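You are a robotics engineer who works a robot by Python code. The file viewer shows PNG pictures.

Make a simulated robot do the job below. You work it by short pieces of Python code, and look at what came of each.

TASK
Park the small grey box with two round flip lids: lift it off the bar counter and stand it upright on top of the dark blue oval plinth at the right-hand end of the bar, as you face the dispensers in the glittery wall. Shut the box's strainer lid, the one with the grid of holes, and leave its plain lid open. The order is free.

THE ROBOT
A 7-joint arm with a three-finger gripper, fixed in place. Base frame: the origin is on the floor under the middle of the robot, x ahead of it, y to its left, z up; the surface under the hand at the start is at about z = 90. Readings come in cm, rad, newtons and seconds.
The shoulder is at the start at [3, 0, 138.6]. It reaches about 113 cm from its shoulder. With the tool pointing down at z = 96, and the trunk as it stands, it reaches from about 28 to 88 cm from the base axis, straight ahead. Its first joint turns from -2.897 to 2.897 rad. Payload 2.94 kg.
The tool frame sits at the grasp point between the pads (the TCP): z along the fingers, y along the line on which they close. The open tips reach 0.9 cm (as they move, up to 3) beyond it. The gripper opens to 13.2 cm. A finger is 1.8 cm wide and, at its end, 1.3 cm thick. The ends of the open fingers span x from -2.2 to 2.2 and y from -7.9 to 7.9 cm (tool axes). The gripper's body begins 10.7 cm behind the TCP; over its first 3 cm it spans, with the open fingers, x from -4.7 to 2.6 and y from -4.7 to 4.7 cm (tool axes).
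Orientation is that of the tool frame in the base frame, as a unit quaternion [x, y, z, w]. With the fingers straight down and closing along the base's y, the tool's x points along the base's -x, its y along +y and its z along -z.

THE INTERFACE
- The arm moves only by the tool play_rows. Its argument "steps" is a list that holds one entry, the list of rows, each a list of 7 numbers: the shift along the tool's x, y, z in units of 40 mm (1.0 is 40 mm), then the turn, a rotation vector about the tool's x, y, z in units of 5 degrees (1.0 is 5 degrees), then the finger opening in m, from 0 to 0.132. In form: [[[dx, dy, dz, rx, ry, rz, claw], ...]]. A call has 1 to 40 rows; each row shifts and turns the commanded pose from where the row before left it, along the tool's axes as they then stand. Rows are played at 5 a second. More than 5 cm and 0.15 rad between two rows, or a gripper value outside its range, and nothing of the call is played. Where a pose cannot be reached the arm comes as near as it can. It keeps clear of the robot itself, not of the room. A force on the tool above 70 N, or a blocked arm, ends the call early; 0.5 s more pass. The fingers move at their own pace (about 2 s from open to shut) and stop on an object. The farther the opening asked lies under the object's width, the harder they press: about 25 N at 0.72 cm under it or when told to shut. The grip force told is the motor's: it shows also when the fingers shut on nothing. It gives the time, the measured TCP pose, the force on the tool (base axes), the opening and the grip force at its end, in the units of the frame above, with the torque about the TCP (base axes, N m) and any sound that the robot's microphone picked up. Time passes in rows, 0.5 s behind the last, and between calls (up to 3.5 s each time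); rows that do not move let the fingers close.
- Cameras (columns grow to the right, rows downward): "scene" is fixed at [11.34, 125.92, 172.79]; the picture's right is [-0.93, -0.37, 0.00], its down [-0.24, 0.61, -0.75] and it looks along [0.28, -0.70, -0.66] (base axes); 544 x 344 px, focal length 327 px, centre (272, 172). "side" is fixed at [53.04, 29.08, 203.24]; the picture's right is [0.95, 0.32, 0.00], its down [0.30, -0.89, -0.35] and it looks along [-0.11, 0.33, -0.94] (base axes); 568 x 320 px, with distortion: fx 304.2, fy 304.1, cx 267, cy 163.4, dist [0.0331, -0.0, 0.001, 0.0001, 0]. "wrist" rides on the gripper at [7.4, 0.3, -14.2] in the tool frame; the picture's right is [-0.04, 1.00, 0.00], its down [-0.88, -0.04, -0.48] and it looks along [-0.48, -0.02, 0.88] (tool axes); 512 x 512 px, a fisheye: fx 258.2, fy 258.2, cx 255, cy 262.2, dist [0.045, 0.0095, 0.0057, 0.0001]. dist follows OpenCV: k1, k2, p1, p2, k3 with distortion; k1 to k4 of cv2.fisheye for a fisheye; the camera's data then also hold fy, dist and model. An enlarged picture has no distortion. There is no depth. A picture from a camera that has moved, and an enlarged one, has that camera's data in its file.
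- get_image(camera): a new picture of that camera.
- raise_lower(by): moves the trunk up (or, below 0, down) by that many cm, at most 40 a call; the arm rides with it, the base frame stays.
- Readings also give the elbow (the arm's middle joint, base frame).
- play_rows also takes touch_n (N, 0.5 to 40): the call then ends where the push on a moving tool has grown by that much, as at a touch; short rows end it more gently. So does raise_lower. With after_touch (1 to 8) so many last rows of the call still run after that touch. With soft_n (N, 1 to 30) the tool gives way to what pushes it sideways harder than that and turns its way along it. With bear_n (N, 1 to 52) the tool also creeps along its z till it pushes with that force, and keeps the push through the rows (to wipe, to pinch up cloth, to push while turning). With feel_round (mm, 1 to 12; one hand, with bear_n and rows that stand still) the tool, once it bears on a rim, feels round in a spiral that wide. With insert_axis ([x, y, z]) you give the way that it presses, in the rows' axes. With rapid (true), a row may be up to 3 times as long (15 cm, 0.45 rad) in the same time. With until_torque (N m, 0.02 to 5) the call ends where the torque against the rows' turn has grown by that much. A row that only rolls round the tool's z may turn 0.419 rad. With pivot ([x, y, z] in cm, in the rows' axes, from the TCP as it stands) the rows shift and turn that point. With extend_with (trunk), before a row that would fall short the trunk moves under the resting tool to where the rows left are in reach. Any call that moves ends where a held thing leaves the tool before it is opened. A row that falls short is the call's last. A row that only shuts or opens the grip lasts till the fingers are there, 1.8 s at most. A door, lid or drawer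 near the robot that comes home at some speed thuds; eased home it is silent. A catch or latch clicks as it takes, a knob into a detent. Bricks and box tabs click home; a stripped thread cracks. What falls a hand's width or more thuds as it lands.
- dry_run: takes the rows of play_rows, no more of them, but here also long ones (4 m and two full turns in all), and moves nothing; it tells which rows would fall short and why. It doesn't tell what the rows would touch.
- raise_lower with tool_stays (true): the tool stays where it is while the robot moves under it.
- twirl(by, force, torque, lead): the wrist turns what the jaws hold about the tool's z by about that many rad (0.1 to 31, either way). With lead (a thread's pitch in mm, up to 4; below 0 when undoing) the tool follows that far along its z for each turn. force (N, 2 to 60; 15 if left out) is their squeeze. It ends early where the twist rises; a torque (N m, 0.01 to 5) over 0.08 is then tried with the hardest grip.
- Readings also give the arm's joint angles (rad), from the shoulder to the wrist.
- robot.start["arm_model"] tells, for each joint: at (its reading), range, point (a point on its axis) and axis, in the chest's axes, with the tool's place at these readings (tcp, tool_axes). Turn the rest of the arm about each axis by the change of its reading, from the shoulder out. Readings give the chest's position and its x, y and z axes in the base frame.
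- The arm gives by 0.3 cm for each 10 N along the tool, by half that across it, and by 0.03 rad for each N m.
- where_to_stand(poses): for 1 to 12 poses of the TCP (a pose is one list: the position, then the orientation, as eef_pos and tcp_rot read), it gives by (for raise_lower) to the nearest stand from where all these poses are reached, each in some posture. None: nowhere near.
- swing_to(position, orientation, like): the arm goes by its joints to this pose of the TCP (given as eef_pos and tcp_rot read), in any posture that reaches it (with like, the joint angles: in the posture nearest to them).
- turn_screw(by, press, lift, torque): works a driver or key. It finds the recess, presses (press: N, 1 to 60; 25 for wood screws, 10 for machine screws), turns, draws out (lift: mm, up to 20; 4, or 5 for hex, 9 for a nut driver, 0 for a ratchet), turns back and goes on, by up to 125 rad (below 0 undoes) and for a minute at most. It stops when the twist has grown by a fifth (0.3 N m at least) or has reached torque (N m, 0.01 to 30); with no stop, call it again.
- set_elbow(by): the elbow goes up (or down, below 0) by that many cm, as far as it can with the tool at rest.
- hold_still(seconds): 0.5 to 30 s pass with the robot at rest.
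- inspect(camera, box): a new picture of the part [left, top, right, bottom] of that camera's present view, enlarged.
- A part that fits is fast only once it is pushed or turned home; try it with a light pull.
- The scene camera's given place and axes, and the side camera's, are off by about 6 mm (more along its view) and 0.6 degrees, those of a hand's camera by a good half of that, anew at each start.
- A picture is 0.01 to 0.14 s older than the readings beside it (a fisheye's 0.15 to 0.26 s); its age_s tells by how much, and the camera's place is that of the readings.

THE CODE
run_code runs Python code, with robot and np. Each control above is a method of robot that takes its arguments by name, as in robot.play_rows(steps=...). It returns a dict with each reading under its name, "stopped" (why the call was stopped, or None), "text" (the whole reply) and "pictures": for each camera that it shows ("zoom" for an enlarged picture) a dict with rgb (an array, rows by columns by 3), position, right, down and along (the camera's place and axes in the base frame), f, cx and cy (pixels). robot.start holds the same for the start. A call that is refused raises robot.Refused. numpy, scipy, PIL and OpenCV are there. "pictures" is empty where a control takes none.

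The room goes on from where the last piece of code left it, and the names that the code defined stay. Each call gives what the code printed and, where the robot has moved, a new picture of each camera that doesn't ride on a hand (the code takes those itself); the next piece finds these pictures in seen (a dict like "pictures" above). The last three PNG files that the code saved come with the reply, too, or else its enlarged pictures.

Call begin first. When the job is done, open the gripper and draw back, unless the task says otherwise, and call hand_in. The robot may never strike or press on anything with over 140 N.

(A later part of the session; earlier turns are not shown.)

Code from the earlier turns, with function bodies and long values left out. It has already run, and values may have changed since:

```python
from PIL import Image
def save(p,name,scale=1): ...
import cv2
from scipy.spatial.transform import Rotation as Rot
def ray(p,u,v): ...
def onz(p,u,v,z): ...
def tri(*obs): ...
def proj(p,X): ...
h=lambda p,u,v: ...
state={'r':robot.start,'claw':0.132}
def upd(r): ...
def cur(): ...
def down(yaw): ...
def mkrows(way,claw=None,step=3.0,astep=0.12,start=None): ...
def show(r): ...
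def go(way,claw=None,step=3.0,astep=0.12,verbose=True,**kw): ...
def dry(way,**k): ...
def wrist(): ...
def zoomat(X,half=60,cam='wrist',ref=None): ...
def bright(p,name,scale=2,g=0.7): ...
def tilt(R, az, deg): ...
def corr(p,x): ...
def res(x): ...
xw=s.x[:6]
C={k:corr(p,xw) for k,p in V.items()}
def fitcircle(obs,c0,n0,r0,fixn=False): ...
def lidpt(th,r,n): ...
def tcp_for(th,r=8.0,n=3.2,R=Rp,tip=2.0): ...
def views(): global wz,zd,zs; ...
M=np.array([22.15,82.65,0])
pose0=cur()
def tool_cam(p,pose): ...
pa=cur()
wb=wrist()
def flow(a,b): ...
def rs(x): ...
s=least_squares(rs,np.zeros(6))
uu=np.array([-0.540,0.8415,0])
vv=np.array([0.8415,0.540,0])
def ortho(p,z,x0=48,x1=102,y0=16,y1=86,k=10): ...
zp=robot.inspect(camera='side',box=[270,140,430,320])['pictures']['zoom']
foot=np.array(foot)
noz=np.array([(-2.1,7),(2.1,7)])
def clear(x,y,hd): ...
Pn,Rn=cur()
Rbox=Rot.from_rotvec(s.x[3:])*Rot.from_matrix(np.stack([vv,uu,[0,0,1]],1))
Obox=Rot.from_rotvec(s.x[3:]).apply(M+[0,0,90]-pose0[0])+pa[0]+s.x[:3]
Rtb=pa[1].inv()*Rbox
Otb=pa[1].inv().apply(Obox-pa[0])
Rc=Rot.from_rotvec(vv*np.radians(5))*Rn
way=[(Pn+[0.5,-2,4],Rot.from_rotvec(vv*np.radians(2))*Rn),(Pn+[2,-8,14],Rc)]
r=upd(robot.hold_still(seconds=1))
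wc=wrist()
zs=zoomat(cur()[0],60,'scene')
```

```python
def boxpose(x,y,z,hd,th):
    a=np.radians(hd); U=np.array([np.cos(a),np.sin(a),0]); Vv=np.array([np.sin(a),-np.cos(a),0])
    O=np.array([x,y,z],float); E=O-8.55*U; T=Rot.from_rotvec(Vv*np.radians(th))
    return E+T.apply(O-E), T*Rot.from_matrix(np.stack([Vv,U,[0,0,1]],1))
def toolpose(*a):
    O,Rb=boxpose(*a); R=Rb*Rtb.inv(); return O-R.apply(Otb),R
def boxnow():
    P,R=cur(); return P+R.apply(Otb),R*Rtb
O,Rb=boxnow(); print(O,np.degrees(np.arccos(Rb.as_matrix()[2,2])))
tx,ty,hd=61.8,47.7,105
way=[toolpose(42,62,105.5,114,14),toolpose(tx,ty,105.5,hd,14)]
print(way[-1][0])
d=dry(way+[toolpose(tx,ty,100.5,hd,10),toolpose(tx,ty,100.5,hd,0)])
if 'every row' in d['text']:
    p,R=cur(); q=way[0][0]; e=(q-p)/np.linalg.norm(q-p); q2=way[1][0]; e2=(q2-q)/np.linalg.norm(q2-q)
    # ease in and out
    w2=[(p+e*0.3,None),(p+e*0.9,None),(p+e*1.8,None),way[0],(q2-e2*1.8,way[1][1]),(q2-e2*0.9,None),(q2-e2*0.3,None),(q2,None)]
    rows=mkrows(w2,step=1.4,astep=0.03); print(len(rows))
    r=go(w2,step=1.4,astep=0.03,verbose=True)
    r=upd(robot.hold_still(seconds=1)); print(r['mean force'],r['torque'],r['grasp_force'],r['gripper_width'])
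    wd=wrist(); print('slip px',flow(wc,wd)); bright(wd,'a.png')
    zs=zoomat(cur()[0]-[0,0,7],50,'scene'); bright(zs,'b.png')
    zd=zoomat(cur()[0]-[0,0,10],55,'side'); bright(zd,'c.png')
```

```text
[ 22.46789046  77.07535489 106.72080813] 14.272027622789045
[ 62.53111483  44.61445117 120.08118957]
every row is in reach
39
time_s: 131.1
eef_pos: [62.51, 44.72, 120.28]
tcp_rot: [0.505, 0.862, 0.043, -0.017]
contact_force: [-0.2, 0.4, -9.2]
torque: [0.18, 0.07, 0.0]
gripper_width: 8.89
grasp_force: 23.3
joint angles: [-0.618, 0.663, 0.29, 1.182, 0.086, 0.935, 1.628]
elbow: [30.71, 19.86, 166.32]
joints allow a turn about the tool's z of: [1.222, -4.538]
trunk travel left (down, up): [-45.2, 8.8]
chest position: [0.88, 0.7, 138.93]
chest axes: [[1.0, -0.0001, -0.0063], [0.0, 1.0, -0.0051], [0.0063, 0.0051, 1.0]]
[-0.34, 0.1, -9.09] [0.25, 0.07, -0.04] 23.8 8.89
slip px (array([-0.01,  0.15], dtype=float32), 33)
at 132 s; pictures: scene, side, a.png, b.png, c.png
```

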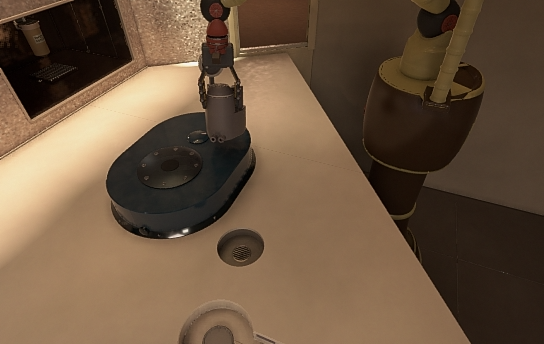

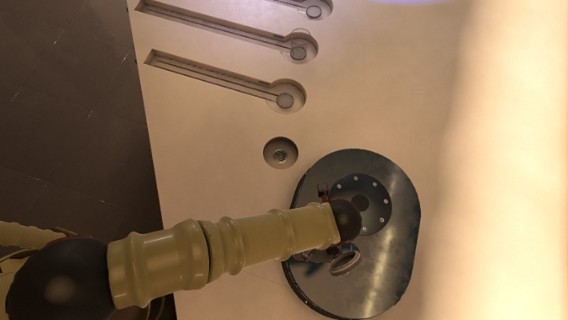

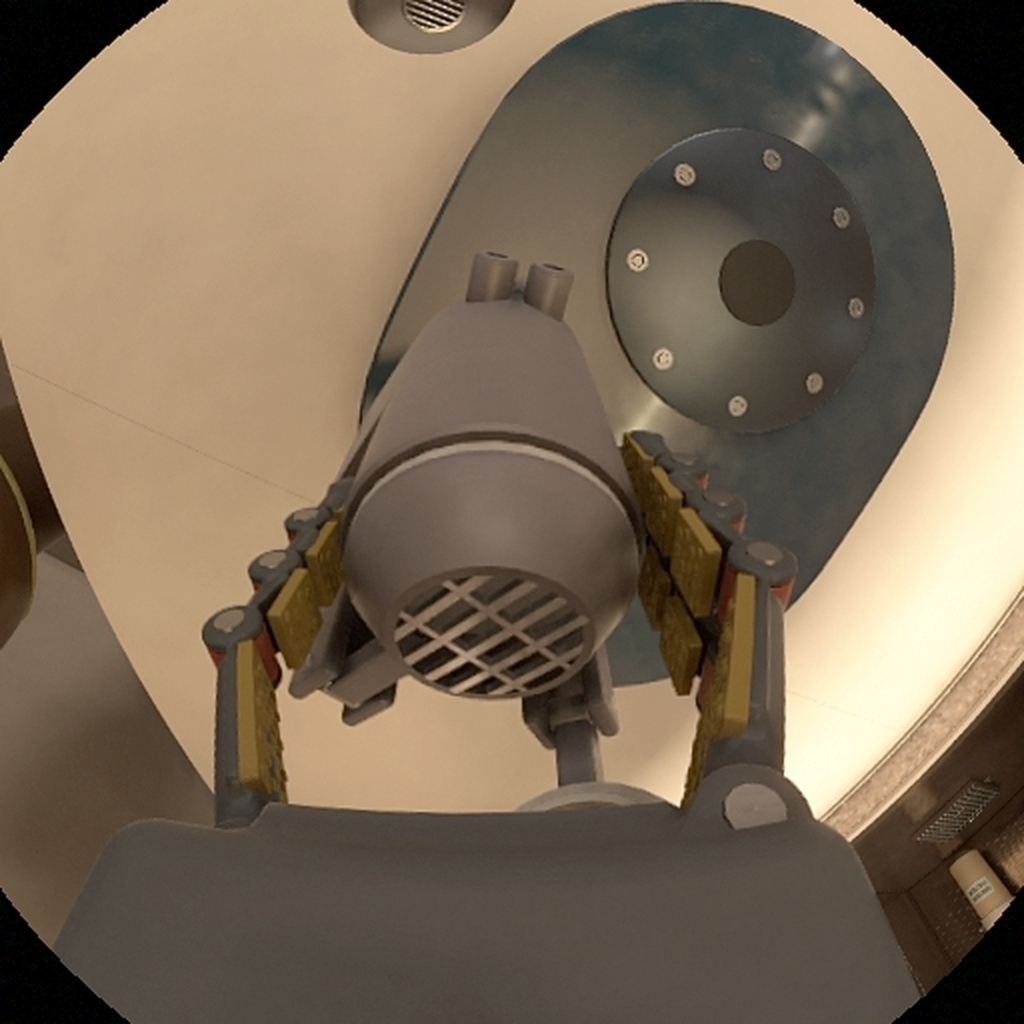

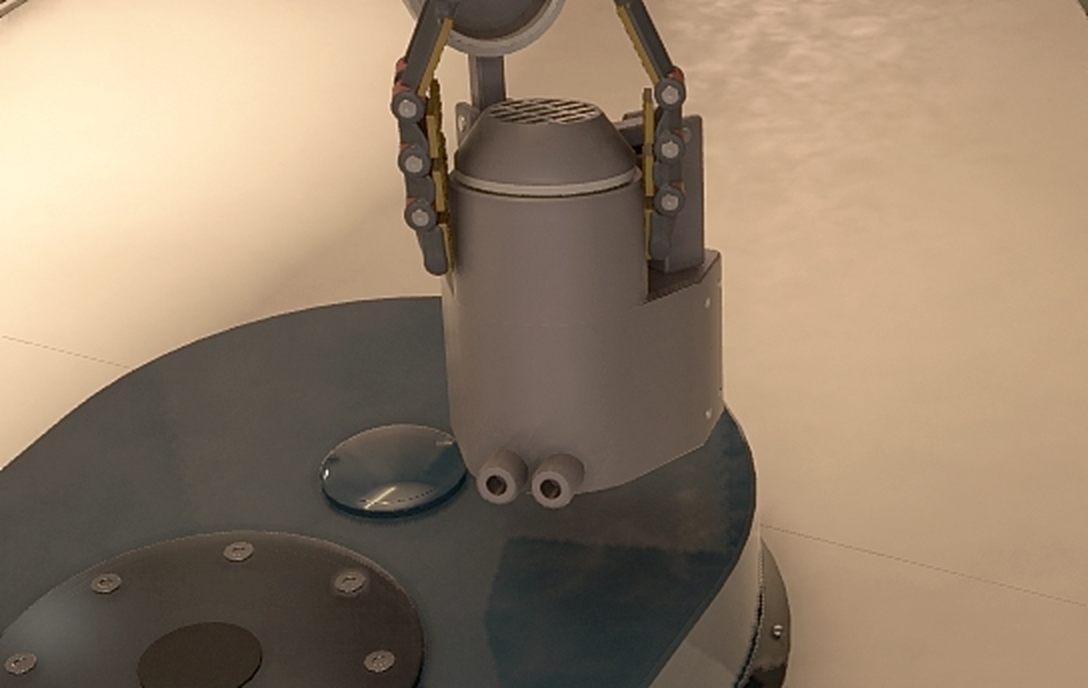

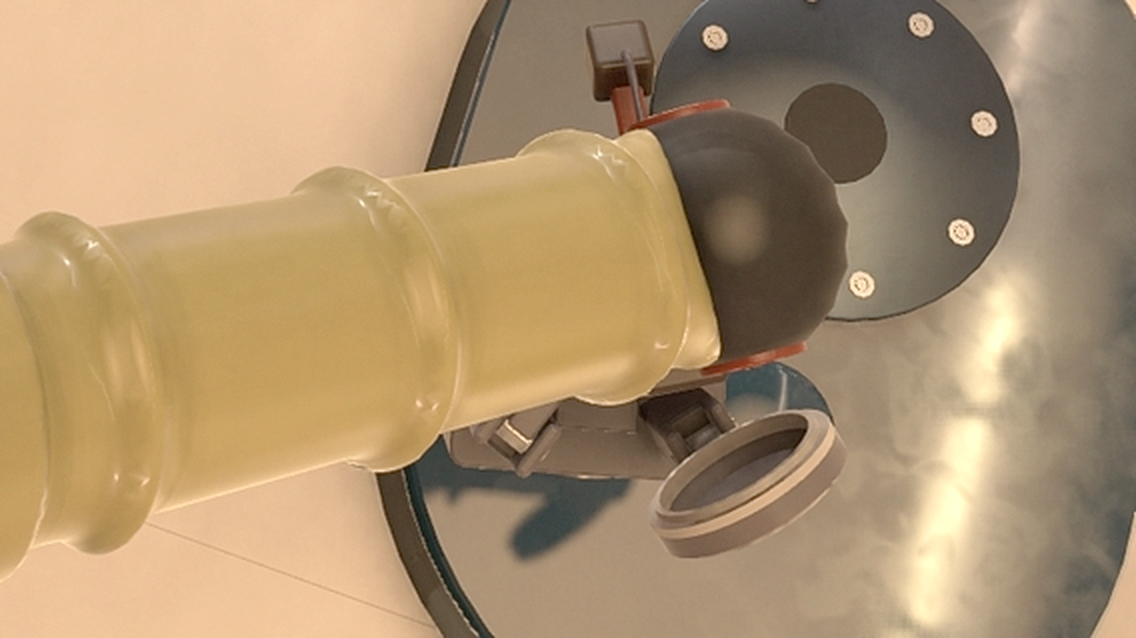

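```python
cd=corr(wd,xw)
for a,b in [((663,358),(630,622)),((737,405),(631,665)),((814,383),(667,684)),((637,260),(671,579))]:
    print(tri(h(cd,*a),h(C['w7'],*b)))
zpl=100.4
print('edge',[onz(*h(cd,*q),zpl)[:2].round(1) for q in [(503,103),(440,220),(390,320),(368,385),(953,280),(880,490),(640,684),(700,2)]])
print('disc',[onz(*h(cd,*q),zpl)[:2].round(1) for q in [(606,270),(630,365),(740,432),(876,290),(740,128)]])
im=ortho(cd,zpl,k=14)
a=np.radians(hd); U=np.array([np.cos(a),np.sin(a)]); V2=np.array([np.sin(a),-np.cos(a)])
for q in np.vstack([foot,noz]):
    P=np.array([tx,ty])+q[0]*V2+q[1]*U; cv2.circle(im,(int((P[0]-48)*14),int((86-P[1])*14)),3,(255,0,0),-1)
im2=ortho(C['w'],zpl,k=14)
for q in np.vstack([foot,noz]):
    P=np.array([tx,ty])+q[0]*V2+q[1]*U; cv2.circle(im2,(int((P[0]-48)*14),int((86-P[1])*14)),3,(255,0,0),-1)
Image.fromarray(np.hstack([im,im2])).save('a.png')
```

```text
(array([75.3 , 53.79, 91.26]), [0.1, 0.1])
(array([77.49, 52.  , 98.62]), [2.43, 2.43])
(array([ 77.06,  55.43, 106.34]), [2.41, 2.41])
(array([70.  , 61.34, 95.03]), [2.59, 2.59])
edge [array([54.4, 63.2]), array([54.4, 54.3]), array([54.2, 47. ]), array([54.6, 42.3]), array([92.1, 73.5]), array([96.6, 54.3]), array([86.2, 27.8]), array([62.3, 77.5])]
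disc [array([65.5, 56.3]), array([70.1, 51.5]), array([80.4, 51.4]), array([85.1, 67.4]), array([69. , 70.5])]
at 132 s; pictures: a.png
```

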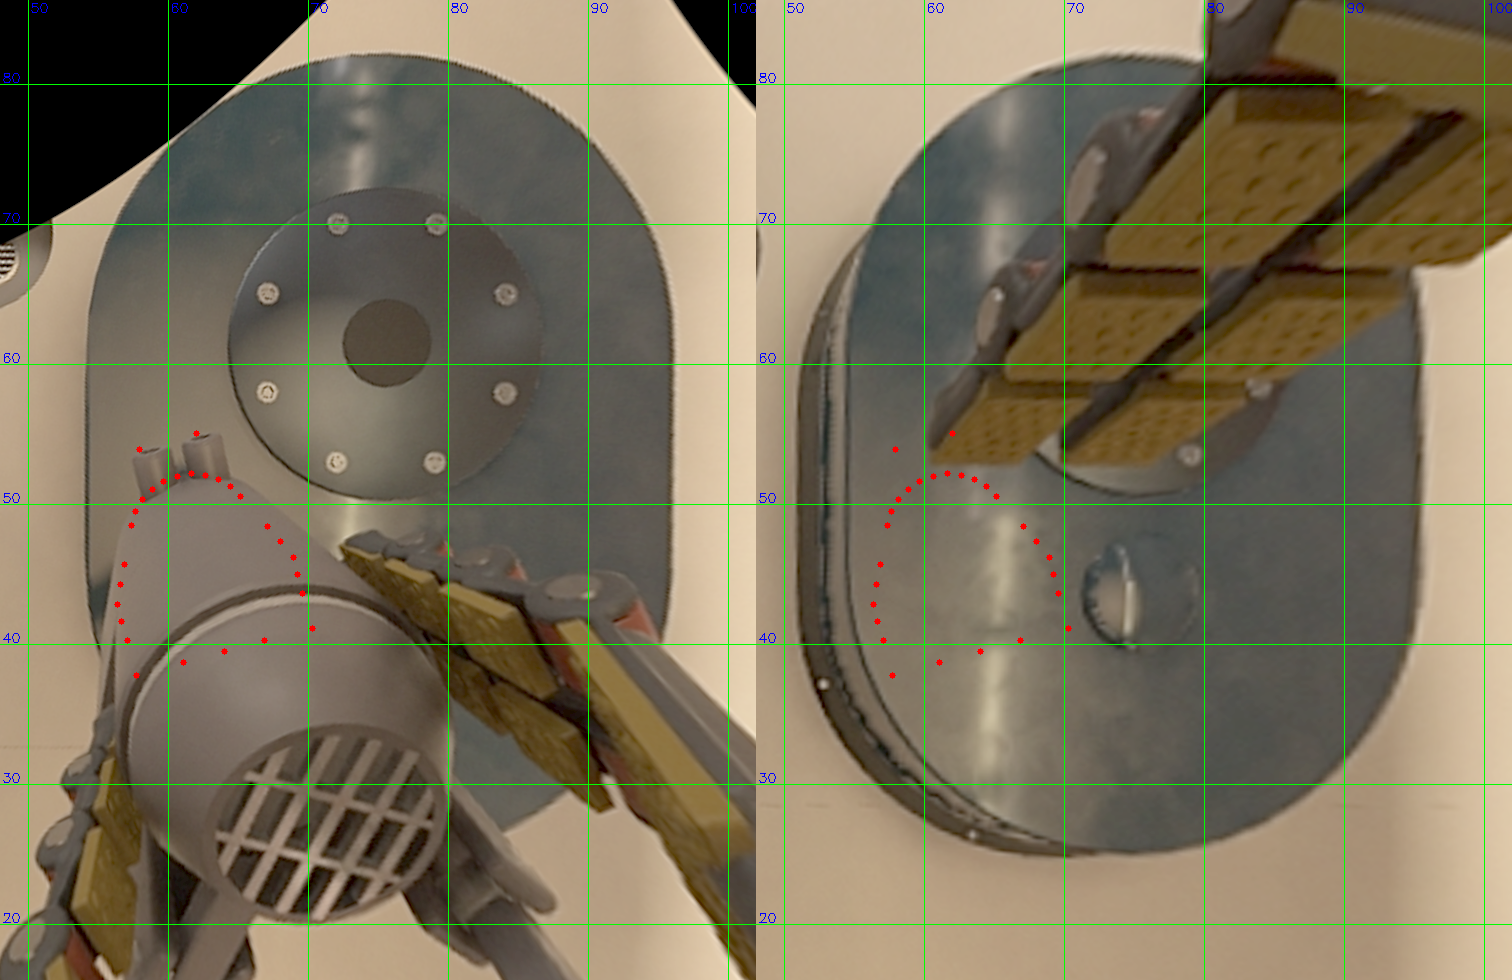

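```python
tx,ty=61.5,48.0
r=go([toolpose(tx,ty,103.0,hd,12)],step=0.4,astep=0.01,touch_n=3,verbose=False); show(r)
if not r['stopped']:
    r=go([toolpose(tx,ty,99.0,hd,12)],step=0.15,touch_n=2.5,verbose=True)
r=upd(robot.hold_still(seconds=1)); print(r['mean force'],r['torque'],r['grasp_force'],r['gripper_width'])
O,Rb=boxnow(); print('back corners',O+Rb.apply([[-6.5,-8.55,0],[6.5,-8.55,0],[0,4.45,0]]))
we=wrist(); print('slip px',flow(wd,we)); bright(we,'a.png')
zs=zoomat(cur()[0]-[0,0,7],35,'scene'); bright(zs,'b.png')
zd=zoomat(cur()[0]-[0,0,10],40,'side'); bright(zd,'c.png')
```

```text
{'stopped': None, 'eef_pos': [62.25, 45.6, 117.06], 'tcp_rot': [0.505, 0.863, 0.029, -0.004], 'contact_force': [-0.6, -0.7, -10.1], 'torque': [0.22, 0.09, 0.0], 'gripper_width': 8.89, 'grasp_force': 23.6, 'joint angles': [-0.644, 0.707, 0.298, 1.161, 0.038, 0.916, 1.679], 'elbow': [31.62, 21.46, 164.75]}
time_s: 138.1
eef_pos: [62.19, 45.36, 114.97]
tcp_rot: [0.505, 0.863, 0.03, -0.001]
contact_force: [0.2, 0.2, -8.2]
torque: [0.19, 0.06, -0.01]
gripper_width: 8.89
grasp_force: 23.0
joint angles: [-0.644, 0.719, 0.316, 1.168, 0.033, 0.876, 1.684]
elbow: [31.84, 21.42, 163.86]
joints allow a turn about the tool's z of: [1.222, -4.538]
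trunk travel left (down, up): [-45.3, 8.7]
chest position: [0.82, 0.64, 138.72]
chest axes: [[1.0, -0.0001, -0.0062], [0.0, 1.0, -0.0051], [0.0062, 0.0051, 1.0]]
stopped in row 17: the force on the tool changed by as much as was asked; the commanded pose now lies on the row's line, as far along as the tool got
[0.14, -0.25, -8.31] [0.14, 0.07, 0.01] 23.5 8.89
back corners [[ 57.6236585   37.99188722 100.57791755]
 [ 70.1714207   41.39016727 100.6511061 ]
 [ 60.55682149  51.96888679 103.27792457]]
slip px (array([0.06, 0.17], dtype=float32), 35)
at 139 s; pictures: scene, side, a.png, b.png, c.png
```

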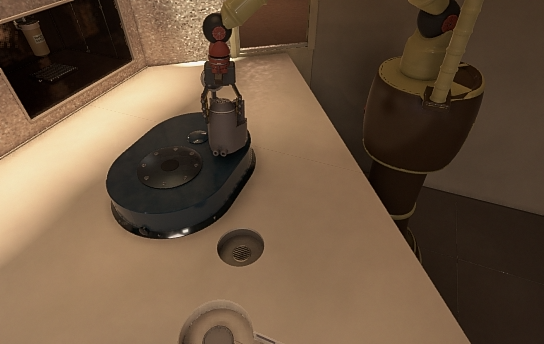

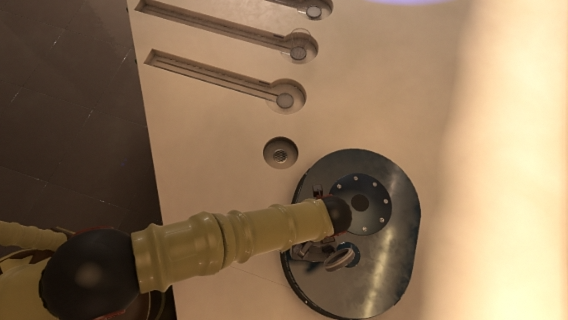

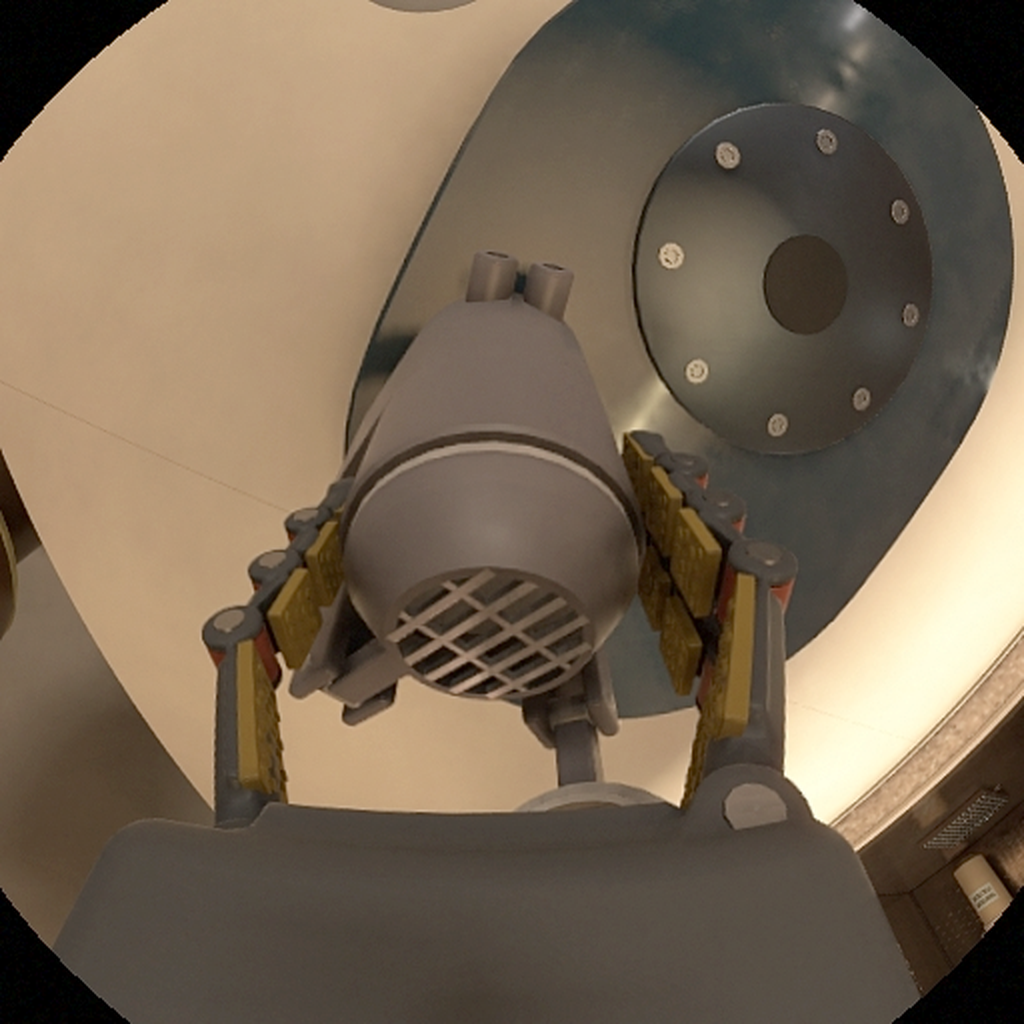

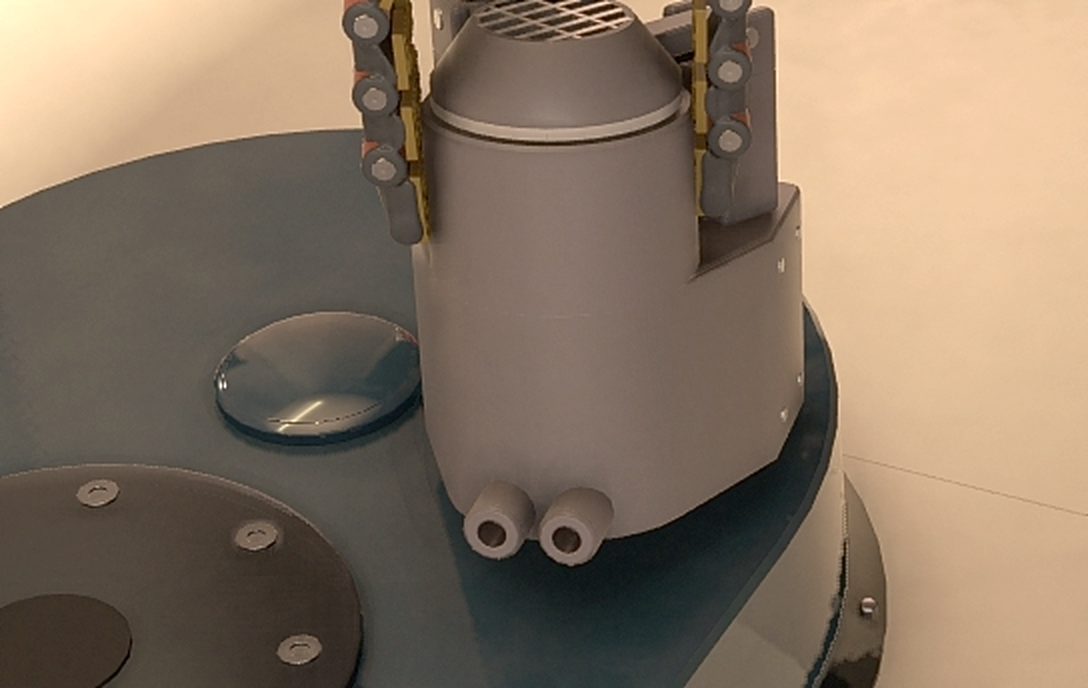

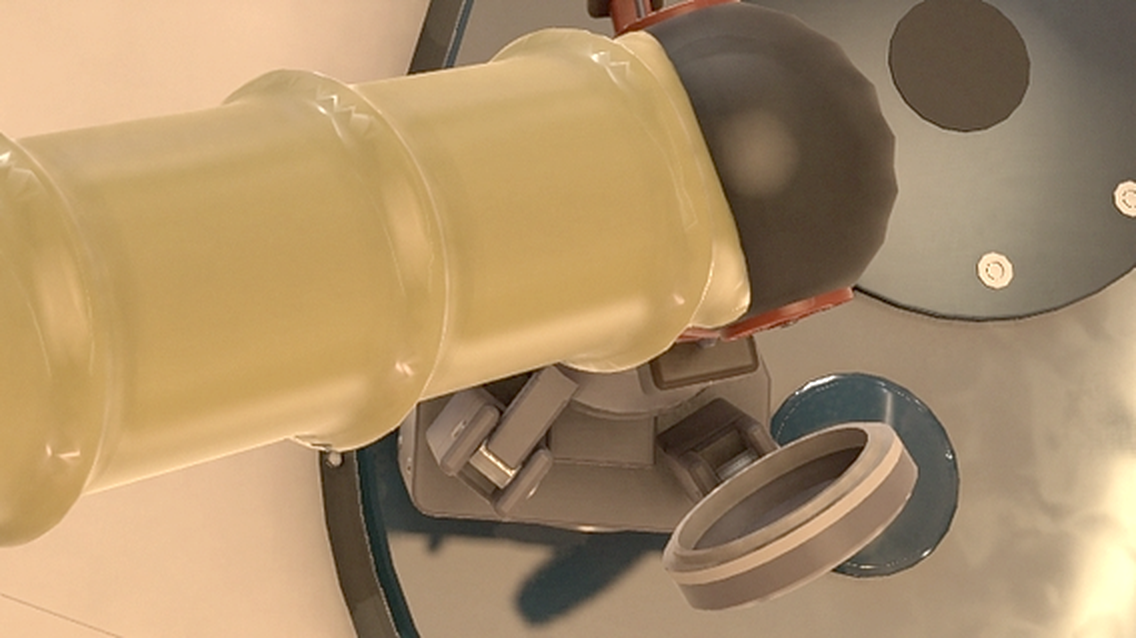

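```python
zt=100.55
for th in (8,4,1,-0.5):
    r=go([toolpose(tx,ty,zt,hd,th)],step=0.15,astep=0.008,touch_n=9,verbose=False)
    st=r['stopped']
    r=upd(robot.hold_still(seconds=0.8)); print(th,st,r['eef_pos'],r['mean force'],r['torque'],r['grasp_force'])
    if st or r['mean force'][2]>-1: break
O,Rb=boxnow(); print('corners',O+Rb.apply([[-6.5,-8.55,0],[6.5,-8.55,0],[0,4.45,0]]))
wf=wrist(); print('slip px',flow(we,wf)); bright(wf,'a.png')
zs=zoomat(cur()[0]-[0,0,7],35,'scene'); bright(zs,'b.png')
zd=zoomat(cur()[0]-[0,0,10],40,'side'); bright(zd,'c.png')
```

```text
8 None [61.67, 46.25, 114.72] [-0.05, 0.72, -5.64] [0.13, -0.01, 0.01] 23.7
4 None [61.59, 47.35, 113.91] [-0.66, -0.56, -3.11] [-0.15, -0.25, -0.08] 23.6
1 None [61.45, 47.94, 113.47] [-0.17, -0.69, -4.46] [-0.11, -0.1, -0.06] 23.4
-0.5 None [61.36, 48.39, 113.25] [0.16, 0.15, -6.66] [0.12, 0.0, -0.01] 23.9
corners [[ 57.49473133  38.20611231 100.44512185]
 [ 70.03603554  41.62893006 100.44244698]
 [ 60.34258975  52.45869064 100.38418415]]
slip px (array([-0.1 , -0.77], dtype=float32), 49)
at 150 s; pictures: scene, side, a.png, b.png, c.png
```

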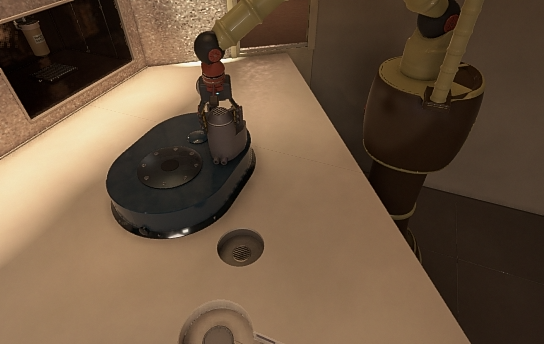

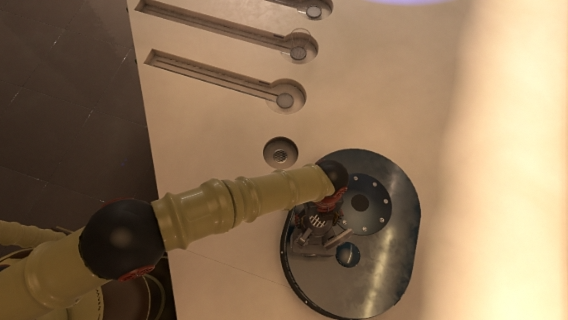

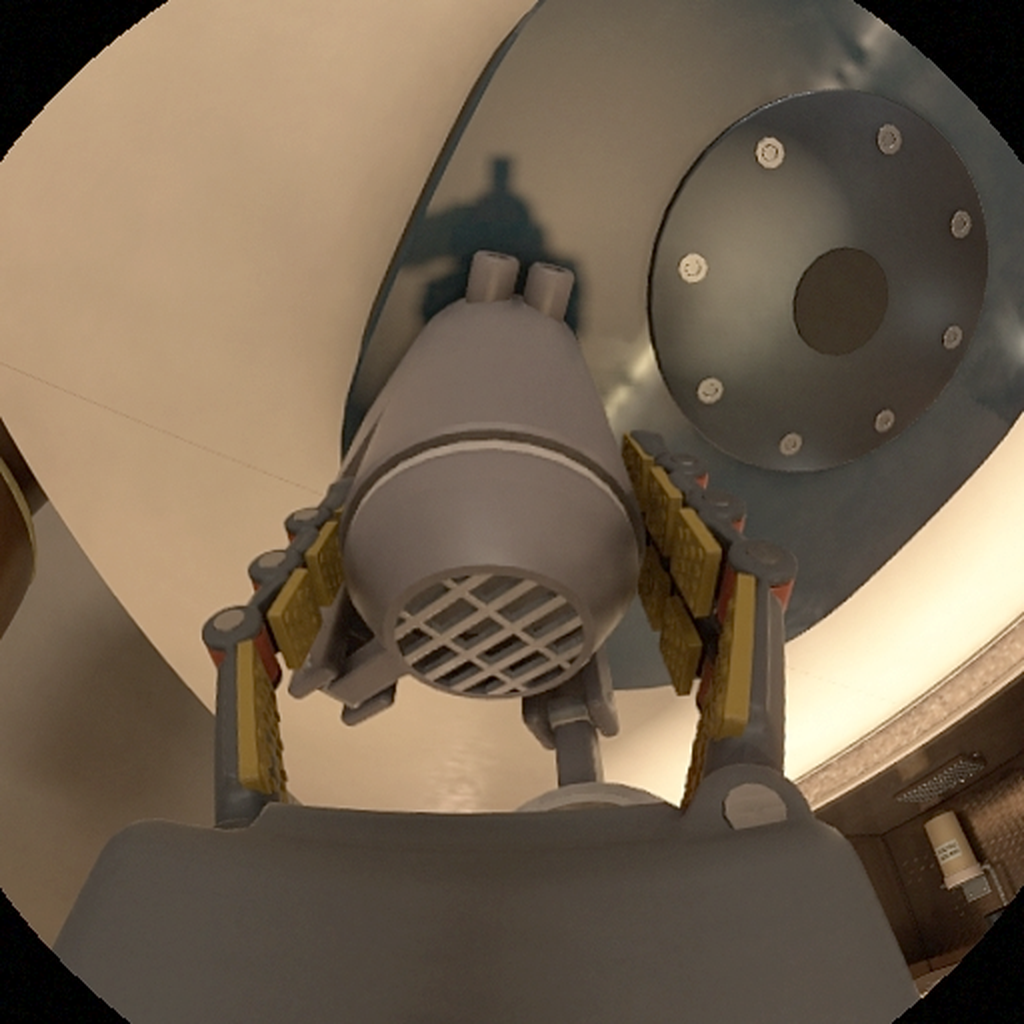

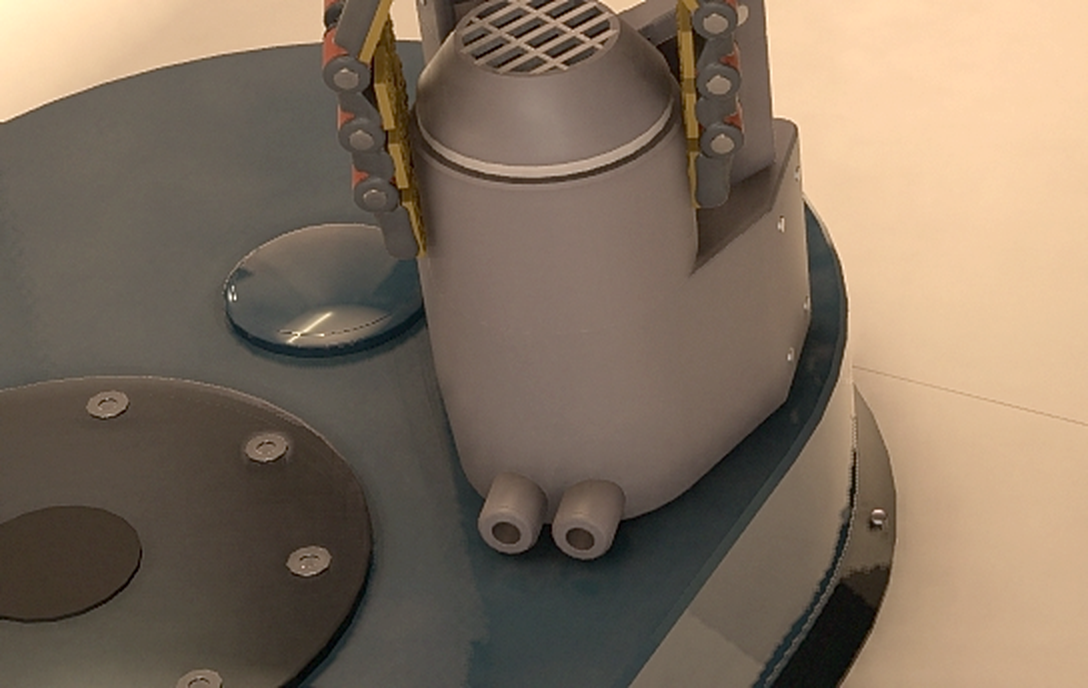

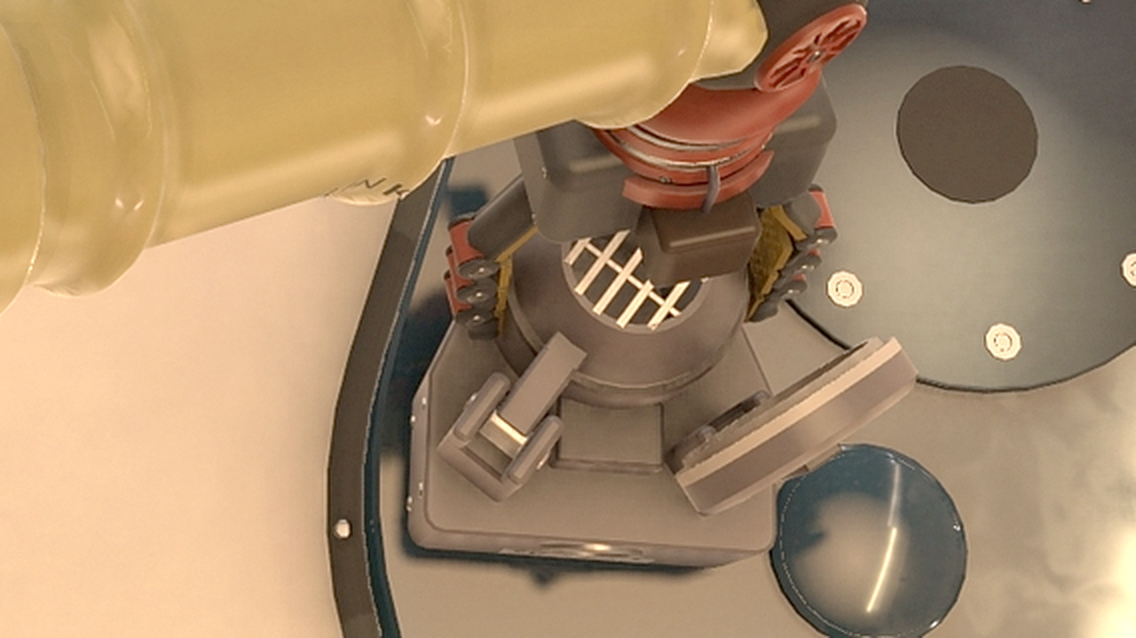

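```python
U3=np.array([*U,0])
for i in range(12):
    R=cur()[1]; d=R.inv().apply(np.array([0,0,-0.08])+0.04*U3)/4
    r=upd(robot.play_rows(steps=[[[*map(float,d),0,0,0,state['claw']]]+[[0,0,0,0,0,0,state['claw']]]*4]))
    print(r['eef_pos'],r['mean force'],r['torque'])
    if r['mean force'][2]>0.3: break
wg=wrist(); print('slip px',flow(wf,wg))
zs=zoomat(cur()[0]-[0,0,7],35,'scene'); bright(zs,'b.png')
```

```text
[61.29, 48.36, 113.37] [0.2, -0.47, -4.37] [-0.1, 0.35, -0.06]
[61.28, 48.36, 113.37] [-0.33, 0.04, -3.39] [-0.15, 0.36, -0.03]
[61.31, 48.45, 113.34] [-0.78, -0.46, -0.72] [-0.28, 0.26, -0.04]
[61.29, 48.46, 113.34] [-0.98, 0.63, 2.53] [0.1, -0.3, 0.06]
slip px (array([-0.04,  0.08], dtype=float32), 60)
at 154 s; pictures: scene, side, b.png
```

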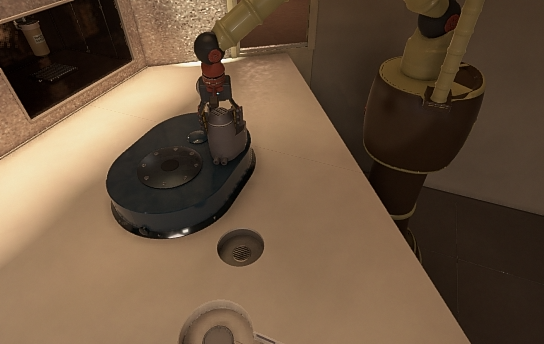

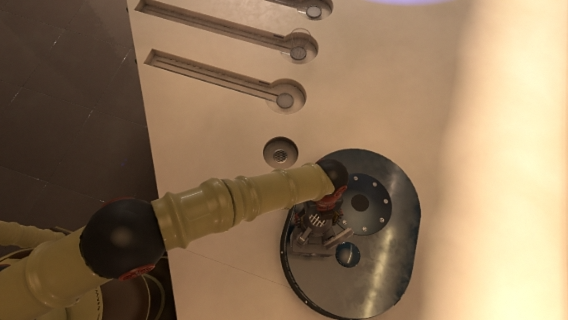

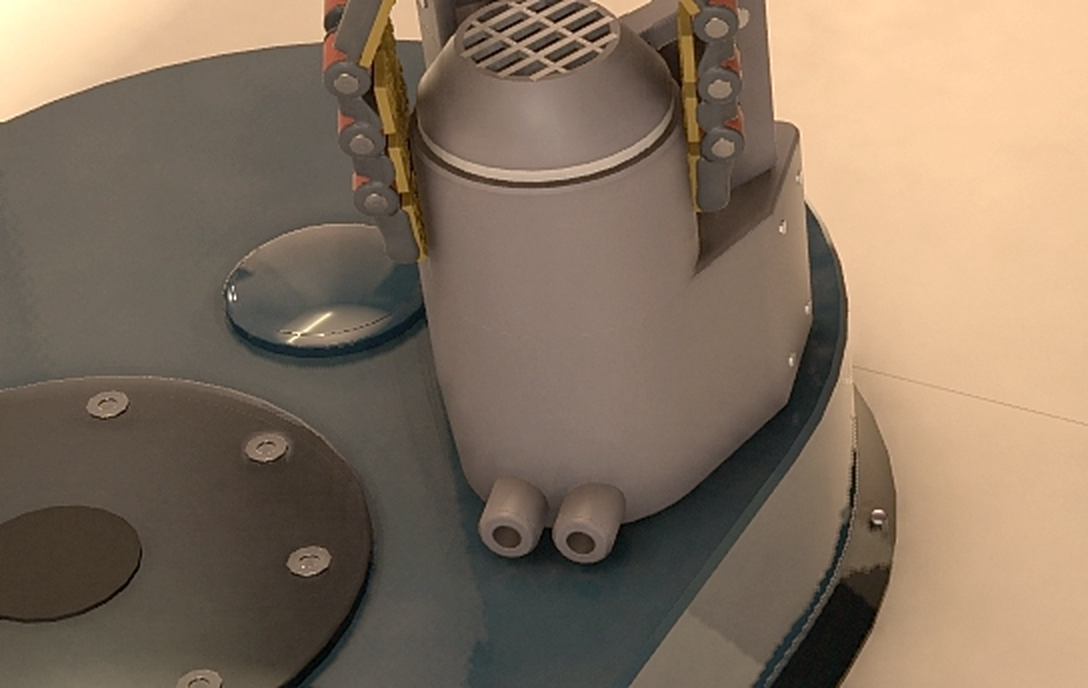

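```python
r=upd(robot.play_rows(steps=[[[0,0,0,0,0,0,c] for c in (0.082,0.082,0.086,0.086,0.090,0.090,0.094,0.098,0.104,0.110,0.116,0.120,0.120,0.120)]])); state['claw']=0.120
print(r['text'])
wh=wrist(); print('shift px',flow(wg,wh)); bright(wh,'a.png')
if abs(r['contact_force'][2])<2.5 and r['gripper_width']>11.5:
    p,R=cur(); zt_=R.apply([0,0,1])
    r=go([(p-zt_*6,None)],step=0.4,touch_n=3,verbose=False); show(r)
    if not r['stopped']:
        r=go([(p-zt_*19,None)],step=0.8,touch_n=3,verbose=False); show(r)
wz=zoomat((62.5,45,112),100); bright(wz,'b.png')
zs=zoomat((62.5,45,114),45,'scene'); bright(zs,'c.png')
```

```text
time_s: 158.9
eef_pos: [61.18, 48.27, 113.4]
tcp_rot: [0.501, 0.861, -0.043, 0.073]
contact_force: [0.3, 0.3, -0.5]
mean force: [0.08, -0.13, -1.63]
torque: [0.01, 0.01, -0.03]
gripper_width: 11.99
grasp_force: 0.0
joint angles: [-0.752, 0.853, 0.265, 1.033, -0.194, 1.03, 1.908]
elbow: [31.34, 26.5, 159.52]
joints allow a turn about the tool's z of: [1.047, -4.887]
trunk travel left (down, up): [-45.3, 8.7]
chest position: [0.75, 0.65, 138.81]
chest axes: [[1.0, 0.0, -0.0052], [0.0, 1.0, -0.0053], [0.0052, 0.0053, 1.0]]
shift px (array([ 1.32, -1.17], dtype=float32), 60)
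{'stopped': None, 'eef_pos': [60.93, 49.27, 119.01], 'tcp_rot': [0.5, 0.862, -0.044, 0.07], 'contact_force': [0.0, 0.9, 1.1], 'torque': [0.03, 0.02, -0.03], 'gripper_width': 11.99, 'grasp_force': 0.0, 'joint angles': [-0.761, 0.817, 0.227, 1.016, -0.176, 1.127, 1.892], 'elbow': [30.22, 26.26, 162.0]}
{'stopped': None, 'eef_pos': [59.53, 51.09, 132.12], 'tcp_rot': [0.5, 0.862, -0.044, 0.07], 'contact_force': [-1.1, -0.2, 0.2], 'torque': [0.0, -0.04, -0.01], 'gripper_width': 11.99, 'grasp_force': 0.0, 'joint angles': [-0.789, 0.759, 0.131, 0.944, -0.162, 1.354, 1.88], 'elbow': [27.86, 25.22, 165.84]}
at 168 s; pictures: scene, side, a.png, b.png, c.png
```

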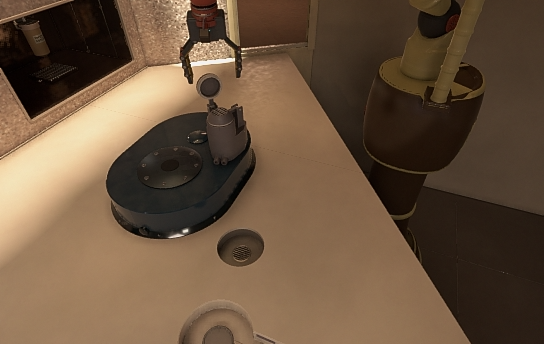

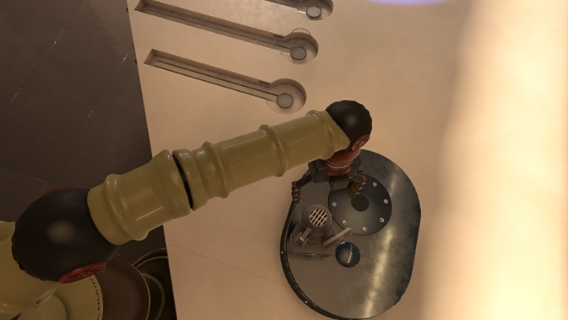

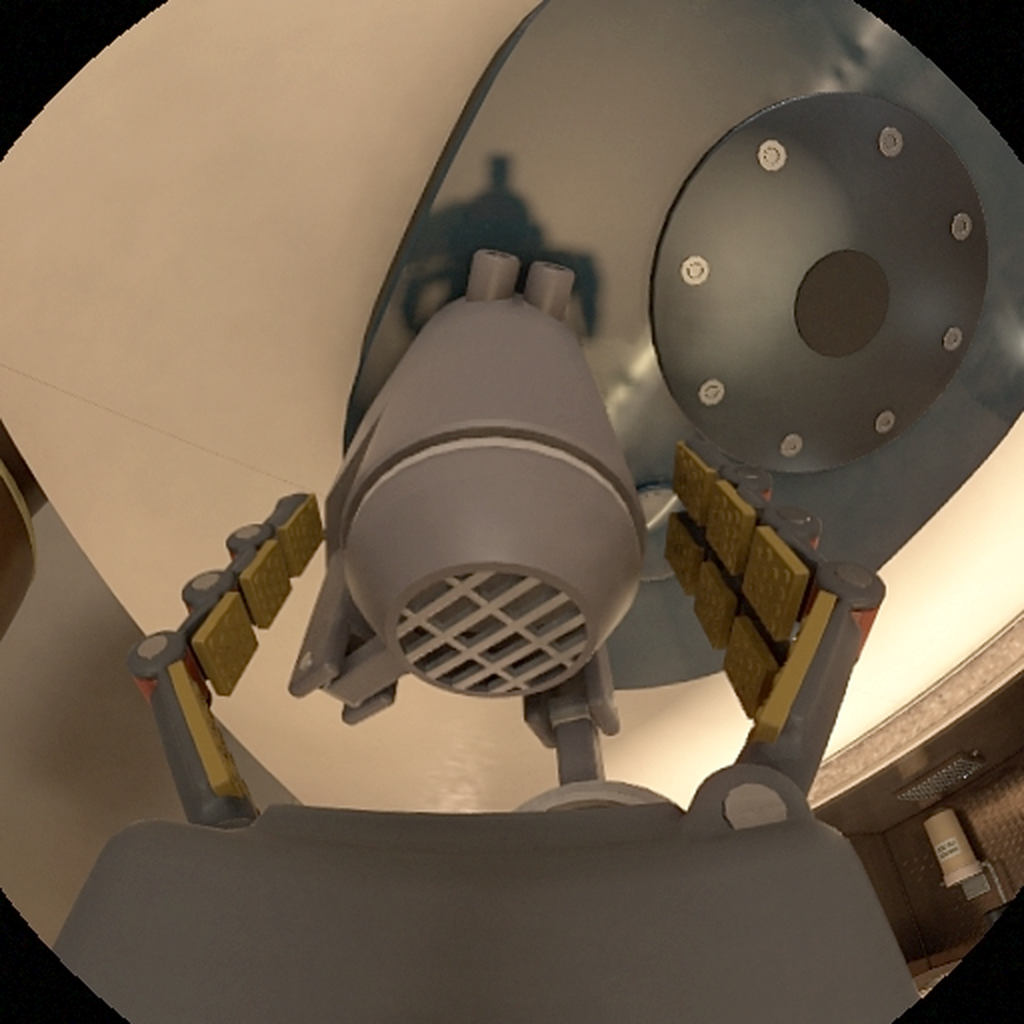

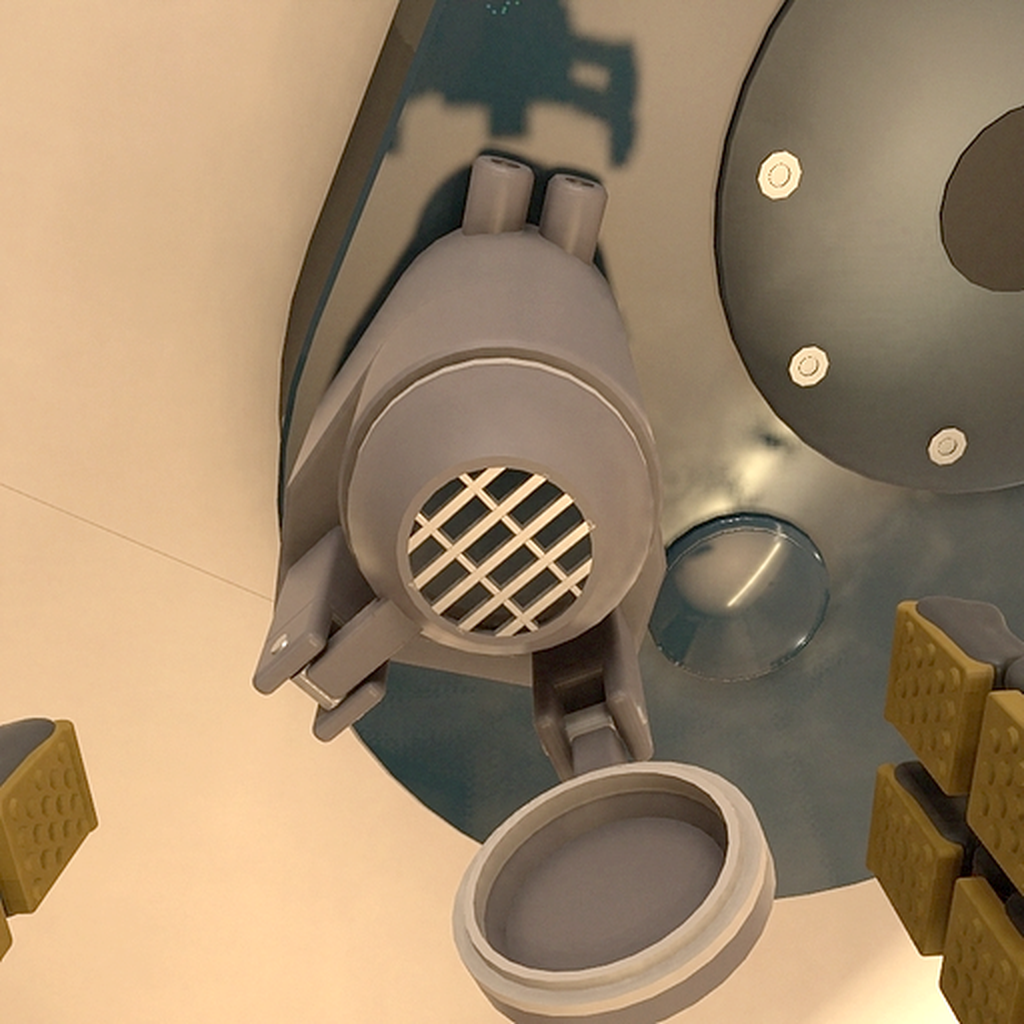

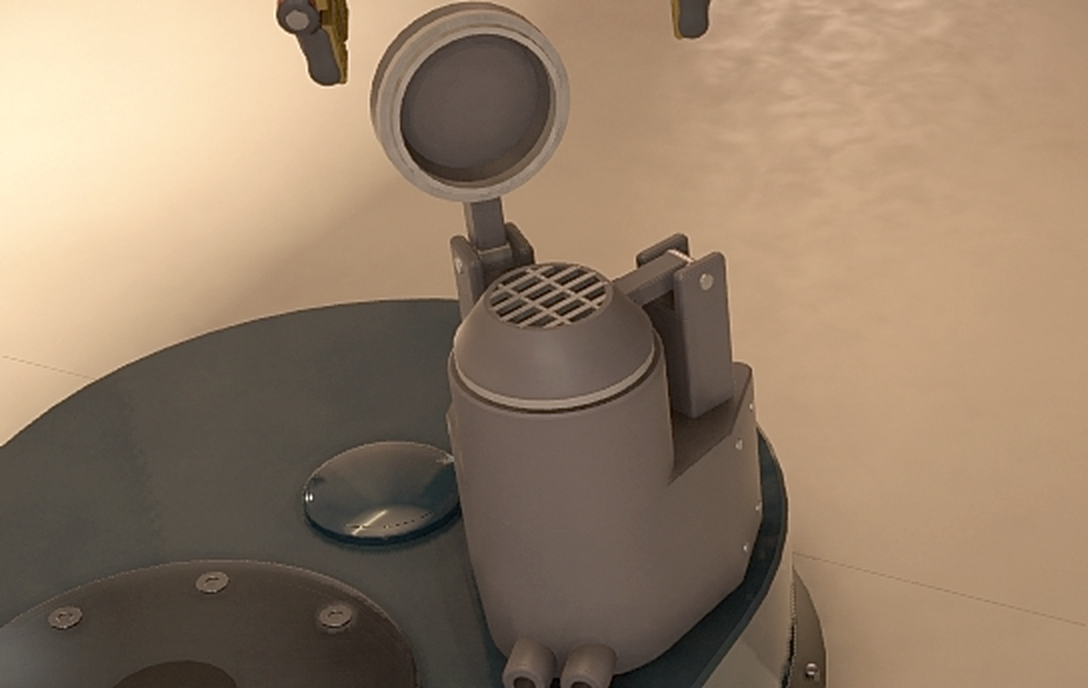

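```python
way=[((57,54,139),None),((38,58,139),down(-30))]
d=dry(way)
if 'every row' in d['text']:
    r=go(way,claw=0.132,step=2,verbose=False); show(r)
r=upd(robot.hold_still(seconds=5)); print(r['text'])
zd=zoomat((63,45,108),35,'side'); bright(zd,'a.png')
zs=zoomat((62.5,45,113),40,'scene'); bright(zs,'b.png')
wz=zoomat((62.5,45,112),60); bright(wz,'c.png')
```

```text
every row is in reach
{'stopped': None, 'eef_pos': [37.98, 57.84, 138.9], 'tcp_rot': [0.256, 0.967, -0.001, 0.001], 'contact_force': [-0.3, -0.2, -0.2], 'torque': [0.05, 0.0, 0.02], 'gripper_width': 13.17, 'grasp_force': 0.1, 'joint angles': [-1.028, 0.433, 0.204, 1.241, -0.003, 1.26, 1.548], 'elbow': [16.58, 22.32, 174.39]}
time_s: 176.8
eef_pos: [37.95, 57.84, 138.93]
tcp_rot: [0.257, 0.966, 0.0, 0.001]
contact_force: [1.0, 0.3, 0.5]
mean force: [-0.15, 0.02, 0.07]
torque: [-0.01, 0.0, -0.01]
gripper_width: 13.17
grasp_force: 0.1
joint angles: [-1.028, 0.433, 0.204, 1.241, -0.002, 1.26, 1.55]
elbow: [16.48, 22.14, 174.63]
trunk travel left (down, up): [-45.3, 8.7]
chest position: [0.42, 0.74, 138.82]
chest axes: [[1.0, 0.0, -0.0032], [0.0, 1.0, -0.0053], [0.0032, 0.0053, 1.0]]
at 177 s; pictures: scene, side, a.png, b.png, c.png
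```

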